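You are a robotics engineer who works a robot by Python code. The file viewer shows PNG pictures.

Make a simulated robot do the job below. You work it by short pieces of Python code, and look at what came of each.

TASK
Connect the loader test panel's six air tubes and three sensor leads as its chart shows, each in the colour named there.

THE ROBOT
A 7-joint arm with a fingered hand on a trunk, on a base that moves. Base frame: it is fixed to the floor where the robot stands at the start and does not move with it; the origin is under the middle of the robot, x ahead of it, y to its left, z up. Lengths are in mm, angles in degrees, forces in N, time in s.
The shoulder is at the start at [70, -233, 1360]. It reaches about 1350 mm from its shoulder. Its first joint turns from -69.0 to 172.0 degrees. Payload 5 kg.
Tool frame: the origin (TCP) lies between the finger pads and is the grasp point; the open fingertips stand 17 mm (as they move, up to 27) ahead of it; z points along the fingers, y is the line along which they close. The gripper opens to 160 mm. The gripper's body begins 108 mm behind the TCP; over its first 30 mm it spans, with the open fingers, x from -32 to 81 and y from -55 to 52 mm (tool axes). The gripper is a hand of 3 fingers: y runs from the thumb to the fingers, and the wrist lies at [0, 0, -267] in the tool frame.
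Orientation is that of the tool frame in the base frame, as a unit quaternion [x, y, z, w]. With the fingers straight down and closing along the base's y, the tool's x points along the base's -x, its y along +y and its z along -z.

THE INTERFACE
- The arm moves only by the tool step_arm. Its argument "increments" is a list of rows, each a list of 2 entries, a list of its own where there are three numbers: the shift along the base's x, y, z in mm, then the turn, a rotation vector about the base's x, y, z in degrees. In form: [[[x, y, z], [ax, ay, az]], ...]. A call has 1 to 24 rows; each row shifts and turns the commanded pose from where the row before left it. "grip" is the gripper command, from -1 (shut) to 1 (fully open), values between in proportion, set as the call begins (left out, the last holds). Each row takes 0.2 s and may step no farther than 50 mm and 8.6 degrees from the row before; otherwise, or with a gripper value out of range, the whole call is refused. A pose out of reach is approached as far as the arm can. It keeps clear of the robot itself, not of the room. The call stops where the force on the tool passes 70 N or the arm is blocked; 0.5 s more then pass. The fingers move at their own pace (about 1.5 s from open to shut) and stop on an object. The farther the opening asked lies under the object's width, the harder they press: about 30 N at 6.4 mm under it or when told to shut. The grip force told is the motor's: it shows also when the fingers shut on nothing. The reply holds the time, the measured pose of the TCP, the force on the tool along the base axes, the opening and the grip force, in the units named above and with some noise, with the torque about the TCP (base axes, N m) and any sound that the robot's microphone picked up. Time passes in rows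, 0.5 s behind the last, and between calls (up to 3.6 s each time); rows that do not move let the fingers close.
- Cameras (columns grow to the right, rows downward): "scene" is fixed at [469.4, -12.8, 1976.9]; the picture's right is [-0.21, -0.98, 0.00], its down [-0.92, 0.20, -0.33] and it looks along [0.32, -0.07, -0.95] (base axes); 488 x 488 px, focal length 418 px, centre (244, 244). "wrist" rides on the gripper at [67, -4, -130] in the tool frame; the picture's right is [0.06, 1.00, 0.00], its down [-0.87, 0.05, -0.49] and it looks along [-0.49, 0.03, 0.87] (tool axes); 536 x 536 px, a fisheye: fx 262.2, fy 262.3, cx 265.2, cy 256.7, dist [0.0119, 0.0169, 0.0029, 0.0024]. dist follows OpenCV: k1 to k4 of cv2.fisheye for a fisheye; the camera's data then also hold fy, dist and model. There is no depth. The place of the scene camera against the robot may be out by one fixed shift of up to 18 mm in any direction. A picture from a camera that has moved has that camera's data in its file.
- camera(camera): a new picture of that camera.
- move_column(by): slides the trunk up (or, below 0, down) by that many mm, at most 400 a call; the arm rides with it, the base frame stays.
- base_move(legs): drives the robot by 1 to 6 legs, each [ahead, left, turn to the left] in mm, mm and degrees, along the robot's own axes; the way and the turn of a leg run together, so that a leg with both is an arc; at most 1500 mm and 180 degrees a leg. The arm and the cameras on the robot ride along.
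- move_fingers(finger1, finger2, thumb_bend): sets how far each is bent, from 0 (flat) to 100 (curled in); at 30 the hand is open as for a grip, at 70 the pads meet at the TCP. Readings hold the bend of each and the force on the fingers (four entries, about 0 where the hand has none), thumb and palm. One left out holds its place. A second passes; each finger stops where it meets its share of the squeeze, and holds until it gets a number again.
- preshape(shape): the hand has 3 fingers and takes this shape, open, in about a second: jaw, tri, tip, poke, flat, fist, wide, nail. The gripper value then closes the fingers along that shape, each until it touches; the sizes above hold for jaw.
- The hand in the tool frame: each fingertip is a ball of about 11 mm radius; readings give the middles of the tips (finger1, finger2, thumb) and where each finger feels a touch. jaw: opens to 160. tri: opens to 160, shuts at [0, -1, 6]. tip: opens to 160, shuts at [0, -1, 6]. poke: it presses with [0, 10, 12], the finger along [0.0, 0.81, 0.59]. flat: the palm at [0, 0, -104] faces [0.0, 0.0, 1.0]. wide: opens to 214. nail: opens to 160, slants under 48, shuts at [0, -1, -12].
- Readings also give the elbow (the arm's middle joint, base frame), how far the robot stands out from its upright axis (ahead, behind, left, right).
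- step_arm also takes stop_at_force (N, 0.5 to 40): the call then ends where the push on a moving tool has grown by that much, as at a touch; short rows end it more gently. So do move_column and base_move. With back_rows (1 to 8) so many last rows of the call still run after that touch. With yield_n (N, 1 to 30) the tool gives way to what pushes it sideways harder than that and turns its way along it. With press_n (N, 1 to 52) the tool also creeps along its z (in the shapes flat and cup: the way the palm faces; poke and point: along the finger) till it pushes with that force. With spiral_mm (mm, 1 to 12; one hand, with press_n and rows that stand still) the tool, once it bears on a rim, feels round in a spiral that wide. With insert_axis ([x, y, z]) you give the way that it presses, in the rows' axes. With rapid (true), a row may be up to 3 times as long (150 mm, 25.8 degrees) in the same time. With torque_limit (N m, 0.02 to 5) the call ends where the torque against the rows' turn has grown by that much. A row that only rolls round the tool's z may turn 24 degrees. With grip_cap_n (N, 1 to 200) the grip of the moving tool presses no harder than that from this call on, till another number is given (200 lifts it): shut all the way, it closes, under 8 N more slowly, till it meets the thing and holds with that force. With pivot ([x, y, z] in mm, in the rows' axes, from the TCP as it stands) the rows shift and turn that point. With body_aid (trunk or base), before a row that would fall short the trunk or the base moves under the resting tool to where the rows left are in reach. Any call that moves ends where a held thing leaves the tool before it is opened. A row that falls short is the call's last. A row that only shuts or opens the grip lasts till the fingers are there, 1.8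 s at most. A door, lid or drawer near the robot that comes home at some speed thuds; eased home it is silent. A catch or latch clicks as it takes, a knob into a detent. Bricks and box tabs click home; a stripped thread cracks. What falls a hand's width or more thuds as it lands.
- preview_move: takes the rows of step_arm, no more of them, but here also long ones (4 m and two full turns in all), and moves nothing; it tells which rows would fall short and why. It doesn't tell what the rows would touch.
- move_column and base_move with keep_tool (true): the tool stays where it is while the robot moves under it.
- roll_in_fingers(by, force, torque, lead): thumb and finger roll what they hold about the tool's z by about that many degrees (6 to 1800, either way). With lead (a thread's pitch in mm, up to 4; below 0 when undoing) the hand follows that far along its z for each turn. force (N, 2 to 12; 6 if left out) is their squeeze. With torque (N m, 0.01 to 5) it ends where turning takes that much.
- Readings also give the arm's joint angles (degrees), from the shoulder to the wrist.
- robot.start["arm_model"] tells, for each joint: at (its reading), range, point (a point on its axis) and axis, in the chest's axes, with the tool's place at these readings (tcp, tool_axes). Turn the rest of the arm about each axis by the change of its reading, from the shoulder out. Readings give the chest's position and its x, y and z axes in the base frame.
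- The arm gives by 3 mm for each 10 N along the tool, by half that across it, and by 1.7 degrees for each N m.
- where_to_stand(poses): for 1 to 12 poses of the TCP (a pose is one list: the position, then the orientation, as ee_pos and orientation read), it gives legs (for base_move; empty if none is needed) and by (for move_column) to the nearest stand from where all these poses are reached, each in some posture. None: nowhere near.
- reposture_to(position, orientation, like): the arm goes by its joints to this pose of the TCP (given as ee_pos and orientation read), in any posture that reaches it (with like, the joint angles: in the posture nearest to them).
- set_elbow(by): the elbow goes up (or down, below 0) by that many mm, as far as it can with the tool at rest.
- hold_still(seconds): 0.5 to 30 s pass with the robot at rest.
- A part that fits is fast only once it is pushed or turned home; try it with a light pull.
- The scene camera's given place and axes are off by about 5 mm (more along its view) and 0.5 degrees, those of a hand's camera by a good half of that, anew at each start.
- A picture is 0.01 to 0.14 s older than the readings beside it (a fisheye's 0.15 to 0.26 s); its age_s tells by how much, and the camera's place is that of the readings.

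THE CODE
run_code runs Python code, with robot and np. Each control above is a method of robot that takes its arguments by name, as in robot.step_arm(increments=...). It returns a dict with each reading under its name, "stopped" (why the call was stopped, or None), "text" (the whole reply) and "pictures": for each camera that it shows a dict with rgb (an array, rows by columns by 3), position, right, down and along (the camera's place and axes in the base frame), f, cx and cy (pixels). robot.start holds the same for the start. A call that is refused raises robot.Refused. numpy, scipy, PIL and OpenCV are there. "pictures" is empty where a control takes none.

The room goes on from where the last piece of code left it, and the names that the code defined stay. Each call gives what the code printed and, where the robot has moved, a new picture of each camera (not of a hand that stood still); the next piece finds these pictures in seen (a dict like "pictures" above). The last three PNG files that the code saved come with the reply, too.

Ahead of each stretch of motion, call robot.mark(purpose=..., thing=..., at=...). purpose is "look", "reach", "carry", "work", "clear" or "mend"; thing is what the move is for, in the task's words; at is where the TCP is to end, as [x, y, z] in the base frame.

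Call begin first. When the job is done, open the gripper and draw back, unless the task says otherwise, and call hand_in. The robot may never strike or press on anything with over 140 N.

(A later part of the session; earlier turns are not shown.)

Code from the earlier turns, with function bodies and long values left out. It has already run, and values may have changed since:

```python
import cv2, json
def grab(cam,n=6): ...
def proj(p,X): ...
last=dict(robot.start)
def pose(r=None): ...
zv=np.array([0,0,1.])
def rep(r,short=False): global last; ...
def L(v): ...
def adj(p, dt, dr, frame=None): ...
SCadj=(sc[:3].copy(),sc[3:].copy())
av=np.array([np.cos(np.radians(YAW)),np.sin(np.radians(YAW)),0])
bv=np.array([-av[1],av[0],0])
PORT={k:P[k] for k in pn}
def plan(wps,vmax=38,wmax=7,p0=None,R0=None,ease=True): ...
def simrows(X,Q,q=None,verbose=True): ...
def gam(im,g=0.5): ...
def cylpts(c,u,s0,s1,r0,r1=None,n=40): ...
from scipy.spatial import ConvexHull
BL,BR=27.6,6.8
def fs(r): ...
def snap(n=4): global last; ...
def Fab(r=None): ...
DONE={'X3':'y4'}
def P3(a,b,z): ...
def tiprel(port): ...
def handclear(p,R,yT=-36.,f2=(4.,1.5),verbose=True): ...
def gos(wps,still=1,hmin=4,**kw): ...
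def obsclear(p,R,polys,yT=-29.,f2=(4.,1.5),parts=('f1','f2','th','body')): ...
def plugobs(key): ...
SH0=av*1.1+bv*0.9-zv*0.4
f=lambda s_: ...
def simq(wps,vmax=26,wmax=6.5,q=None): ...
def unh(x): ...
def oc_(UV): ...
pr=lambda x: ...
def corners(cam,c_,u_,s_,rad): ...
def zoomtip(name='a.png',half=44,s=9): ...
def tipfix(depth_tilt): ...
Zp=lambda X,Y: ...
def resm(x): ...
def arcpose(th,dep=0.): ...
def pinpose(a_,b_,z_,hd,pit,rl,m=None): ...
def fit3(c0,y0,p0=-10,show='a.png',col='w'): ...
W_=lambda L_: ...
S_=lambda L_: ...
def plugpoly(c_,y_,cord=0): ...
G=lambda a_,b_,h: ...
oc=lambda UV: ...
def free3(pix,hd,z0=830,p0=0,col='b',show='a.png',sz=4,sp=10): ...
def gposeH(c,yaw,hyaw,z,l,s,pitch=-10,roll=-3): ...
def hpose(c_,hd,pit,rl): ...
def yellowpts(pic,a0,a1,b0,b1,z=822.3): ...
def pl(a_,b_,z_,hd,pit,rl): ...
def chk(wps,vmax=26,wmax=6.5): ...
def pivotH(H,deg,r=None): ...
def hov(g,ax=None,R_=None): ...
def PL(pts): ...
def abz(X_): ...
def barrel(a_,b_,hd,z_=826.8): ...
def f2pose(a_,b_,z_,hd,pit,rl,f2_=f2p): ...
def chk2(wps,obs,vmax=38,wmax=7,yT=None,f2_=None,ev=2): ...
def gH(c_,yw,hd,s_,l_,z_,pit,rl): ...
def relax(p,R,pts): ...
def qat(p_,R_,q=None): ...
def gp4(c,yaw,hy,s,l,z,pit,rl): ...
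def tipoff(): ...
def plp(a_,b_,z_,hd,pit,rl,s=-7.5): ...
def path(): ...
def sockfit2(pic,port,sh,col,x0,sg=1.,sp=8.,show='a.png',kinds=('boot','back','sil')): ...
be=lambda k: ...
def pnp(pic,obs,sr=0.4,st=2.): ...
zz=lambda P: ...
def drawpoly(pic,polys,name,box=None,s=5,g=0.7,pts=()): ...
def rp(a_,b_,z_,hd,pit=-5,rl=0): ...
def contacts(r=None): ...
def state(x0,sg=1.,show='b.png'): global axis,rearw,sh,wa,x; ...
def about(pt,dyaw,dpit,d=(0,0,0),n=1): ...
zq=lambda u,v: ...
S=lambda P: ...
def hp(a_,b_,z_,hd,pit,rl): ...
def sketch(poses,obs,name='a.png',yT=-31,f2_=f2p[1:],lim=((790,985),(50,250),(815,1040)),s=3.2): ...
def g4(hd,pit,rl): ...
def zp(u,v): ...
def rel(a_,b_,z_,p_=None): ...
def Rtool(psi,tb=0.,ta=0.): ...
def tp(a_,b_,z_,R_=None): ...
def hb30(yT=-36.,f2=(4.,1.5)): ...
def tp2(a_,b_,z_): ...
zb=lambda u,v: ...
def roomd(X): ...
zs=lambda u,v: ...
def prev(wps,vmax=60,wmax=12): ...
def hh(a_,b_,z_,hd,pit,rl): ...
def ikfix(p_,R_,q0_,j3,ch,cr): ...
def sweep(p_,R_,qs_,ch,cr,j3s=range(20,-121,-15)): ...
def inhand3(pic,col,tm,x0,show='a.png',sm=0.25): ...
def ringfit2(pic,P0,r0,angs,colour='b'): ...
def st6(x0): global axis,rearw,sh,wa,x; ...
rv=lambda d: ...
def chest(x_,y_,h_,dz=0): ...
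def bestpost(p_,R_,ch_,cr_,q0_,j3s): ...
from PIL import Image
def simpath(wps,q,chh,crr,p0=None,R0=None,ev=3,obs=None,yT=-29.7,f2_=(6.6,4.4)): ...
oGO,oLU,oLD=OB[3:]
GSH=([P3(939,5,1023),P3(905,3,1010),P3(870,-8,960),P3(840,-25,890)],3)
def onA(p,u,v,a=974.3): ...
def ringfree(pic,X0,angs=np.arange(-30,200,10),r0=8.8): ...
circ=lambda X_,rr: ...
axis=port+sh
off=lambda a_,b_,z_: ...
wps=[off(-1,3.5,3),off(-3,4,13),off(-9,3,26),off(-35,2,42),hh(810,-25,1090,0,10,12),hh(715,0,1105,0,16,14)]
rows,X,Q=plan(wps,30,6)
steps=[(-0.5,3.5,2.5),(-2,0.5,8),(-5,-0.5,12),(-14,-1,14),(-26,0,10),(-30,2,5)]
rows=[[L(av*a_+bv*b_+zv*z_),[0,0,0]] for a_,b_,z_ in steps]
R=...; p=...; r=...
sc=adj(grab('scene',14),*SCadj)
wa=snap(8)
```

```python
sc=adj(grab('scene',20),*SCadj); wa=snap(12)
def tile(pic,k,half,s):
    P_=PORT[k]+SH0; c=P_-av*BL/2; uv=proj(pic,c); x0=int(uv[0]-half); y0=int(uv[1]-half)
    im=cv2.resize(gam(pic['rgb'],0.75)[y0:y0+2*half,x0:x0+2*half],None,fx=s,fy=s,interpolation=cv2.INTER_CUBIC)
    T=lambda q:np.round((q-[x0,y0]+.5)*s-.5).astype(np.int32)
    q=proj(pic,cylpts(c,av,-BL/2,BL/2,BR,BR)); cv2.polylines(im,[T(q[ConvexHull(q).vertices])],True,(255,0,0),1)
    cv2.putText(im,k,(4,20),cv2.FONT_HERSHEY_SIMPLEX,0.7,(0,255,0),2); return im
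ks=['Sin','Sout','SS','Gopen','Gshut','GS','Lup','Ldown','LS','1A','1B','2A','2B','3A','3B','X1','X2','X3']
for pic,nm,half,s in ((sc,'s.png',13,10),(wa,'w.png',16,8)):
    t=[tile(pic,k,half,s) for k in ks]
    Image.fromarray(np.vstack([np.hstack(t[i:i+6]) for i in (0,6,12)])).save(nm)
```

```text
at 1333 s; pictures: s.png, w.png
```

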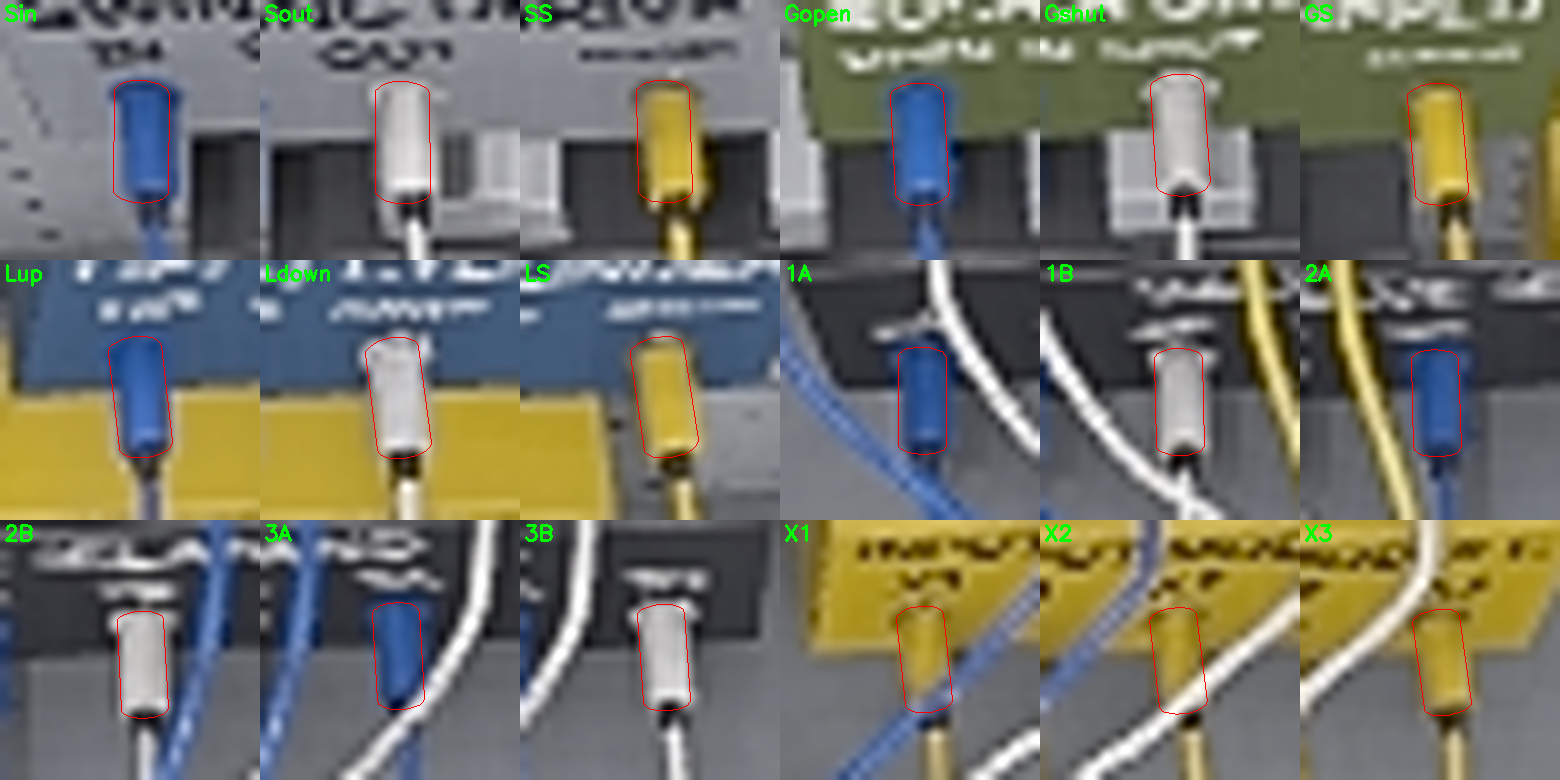

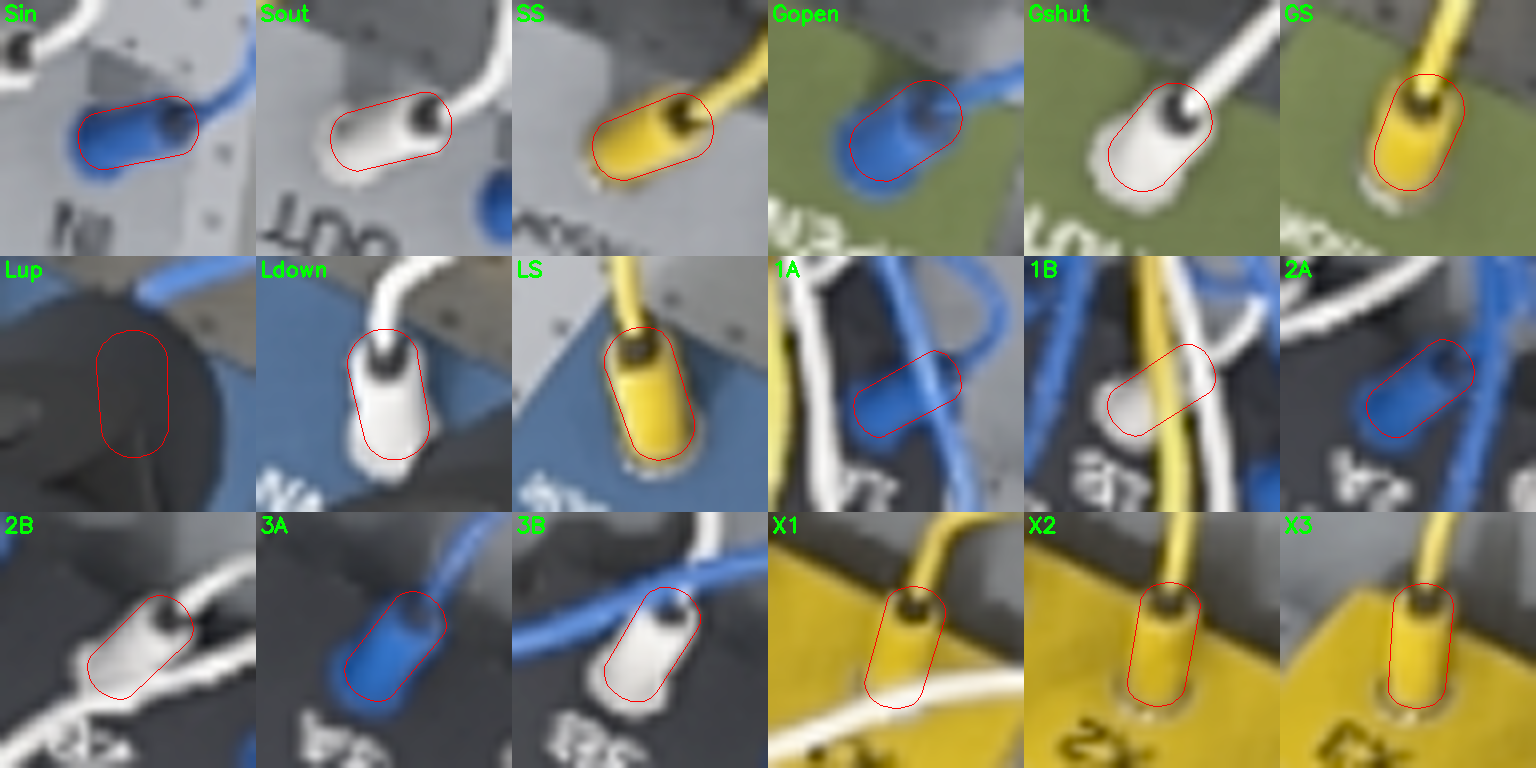

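Request:
hand_in()

```text
Handed in.
```

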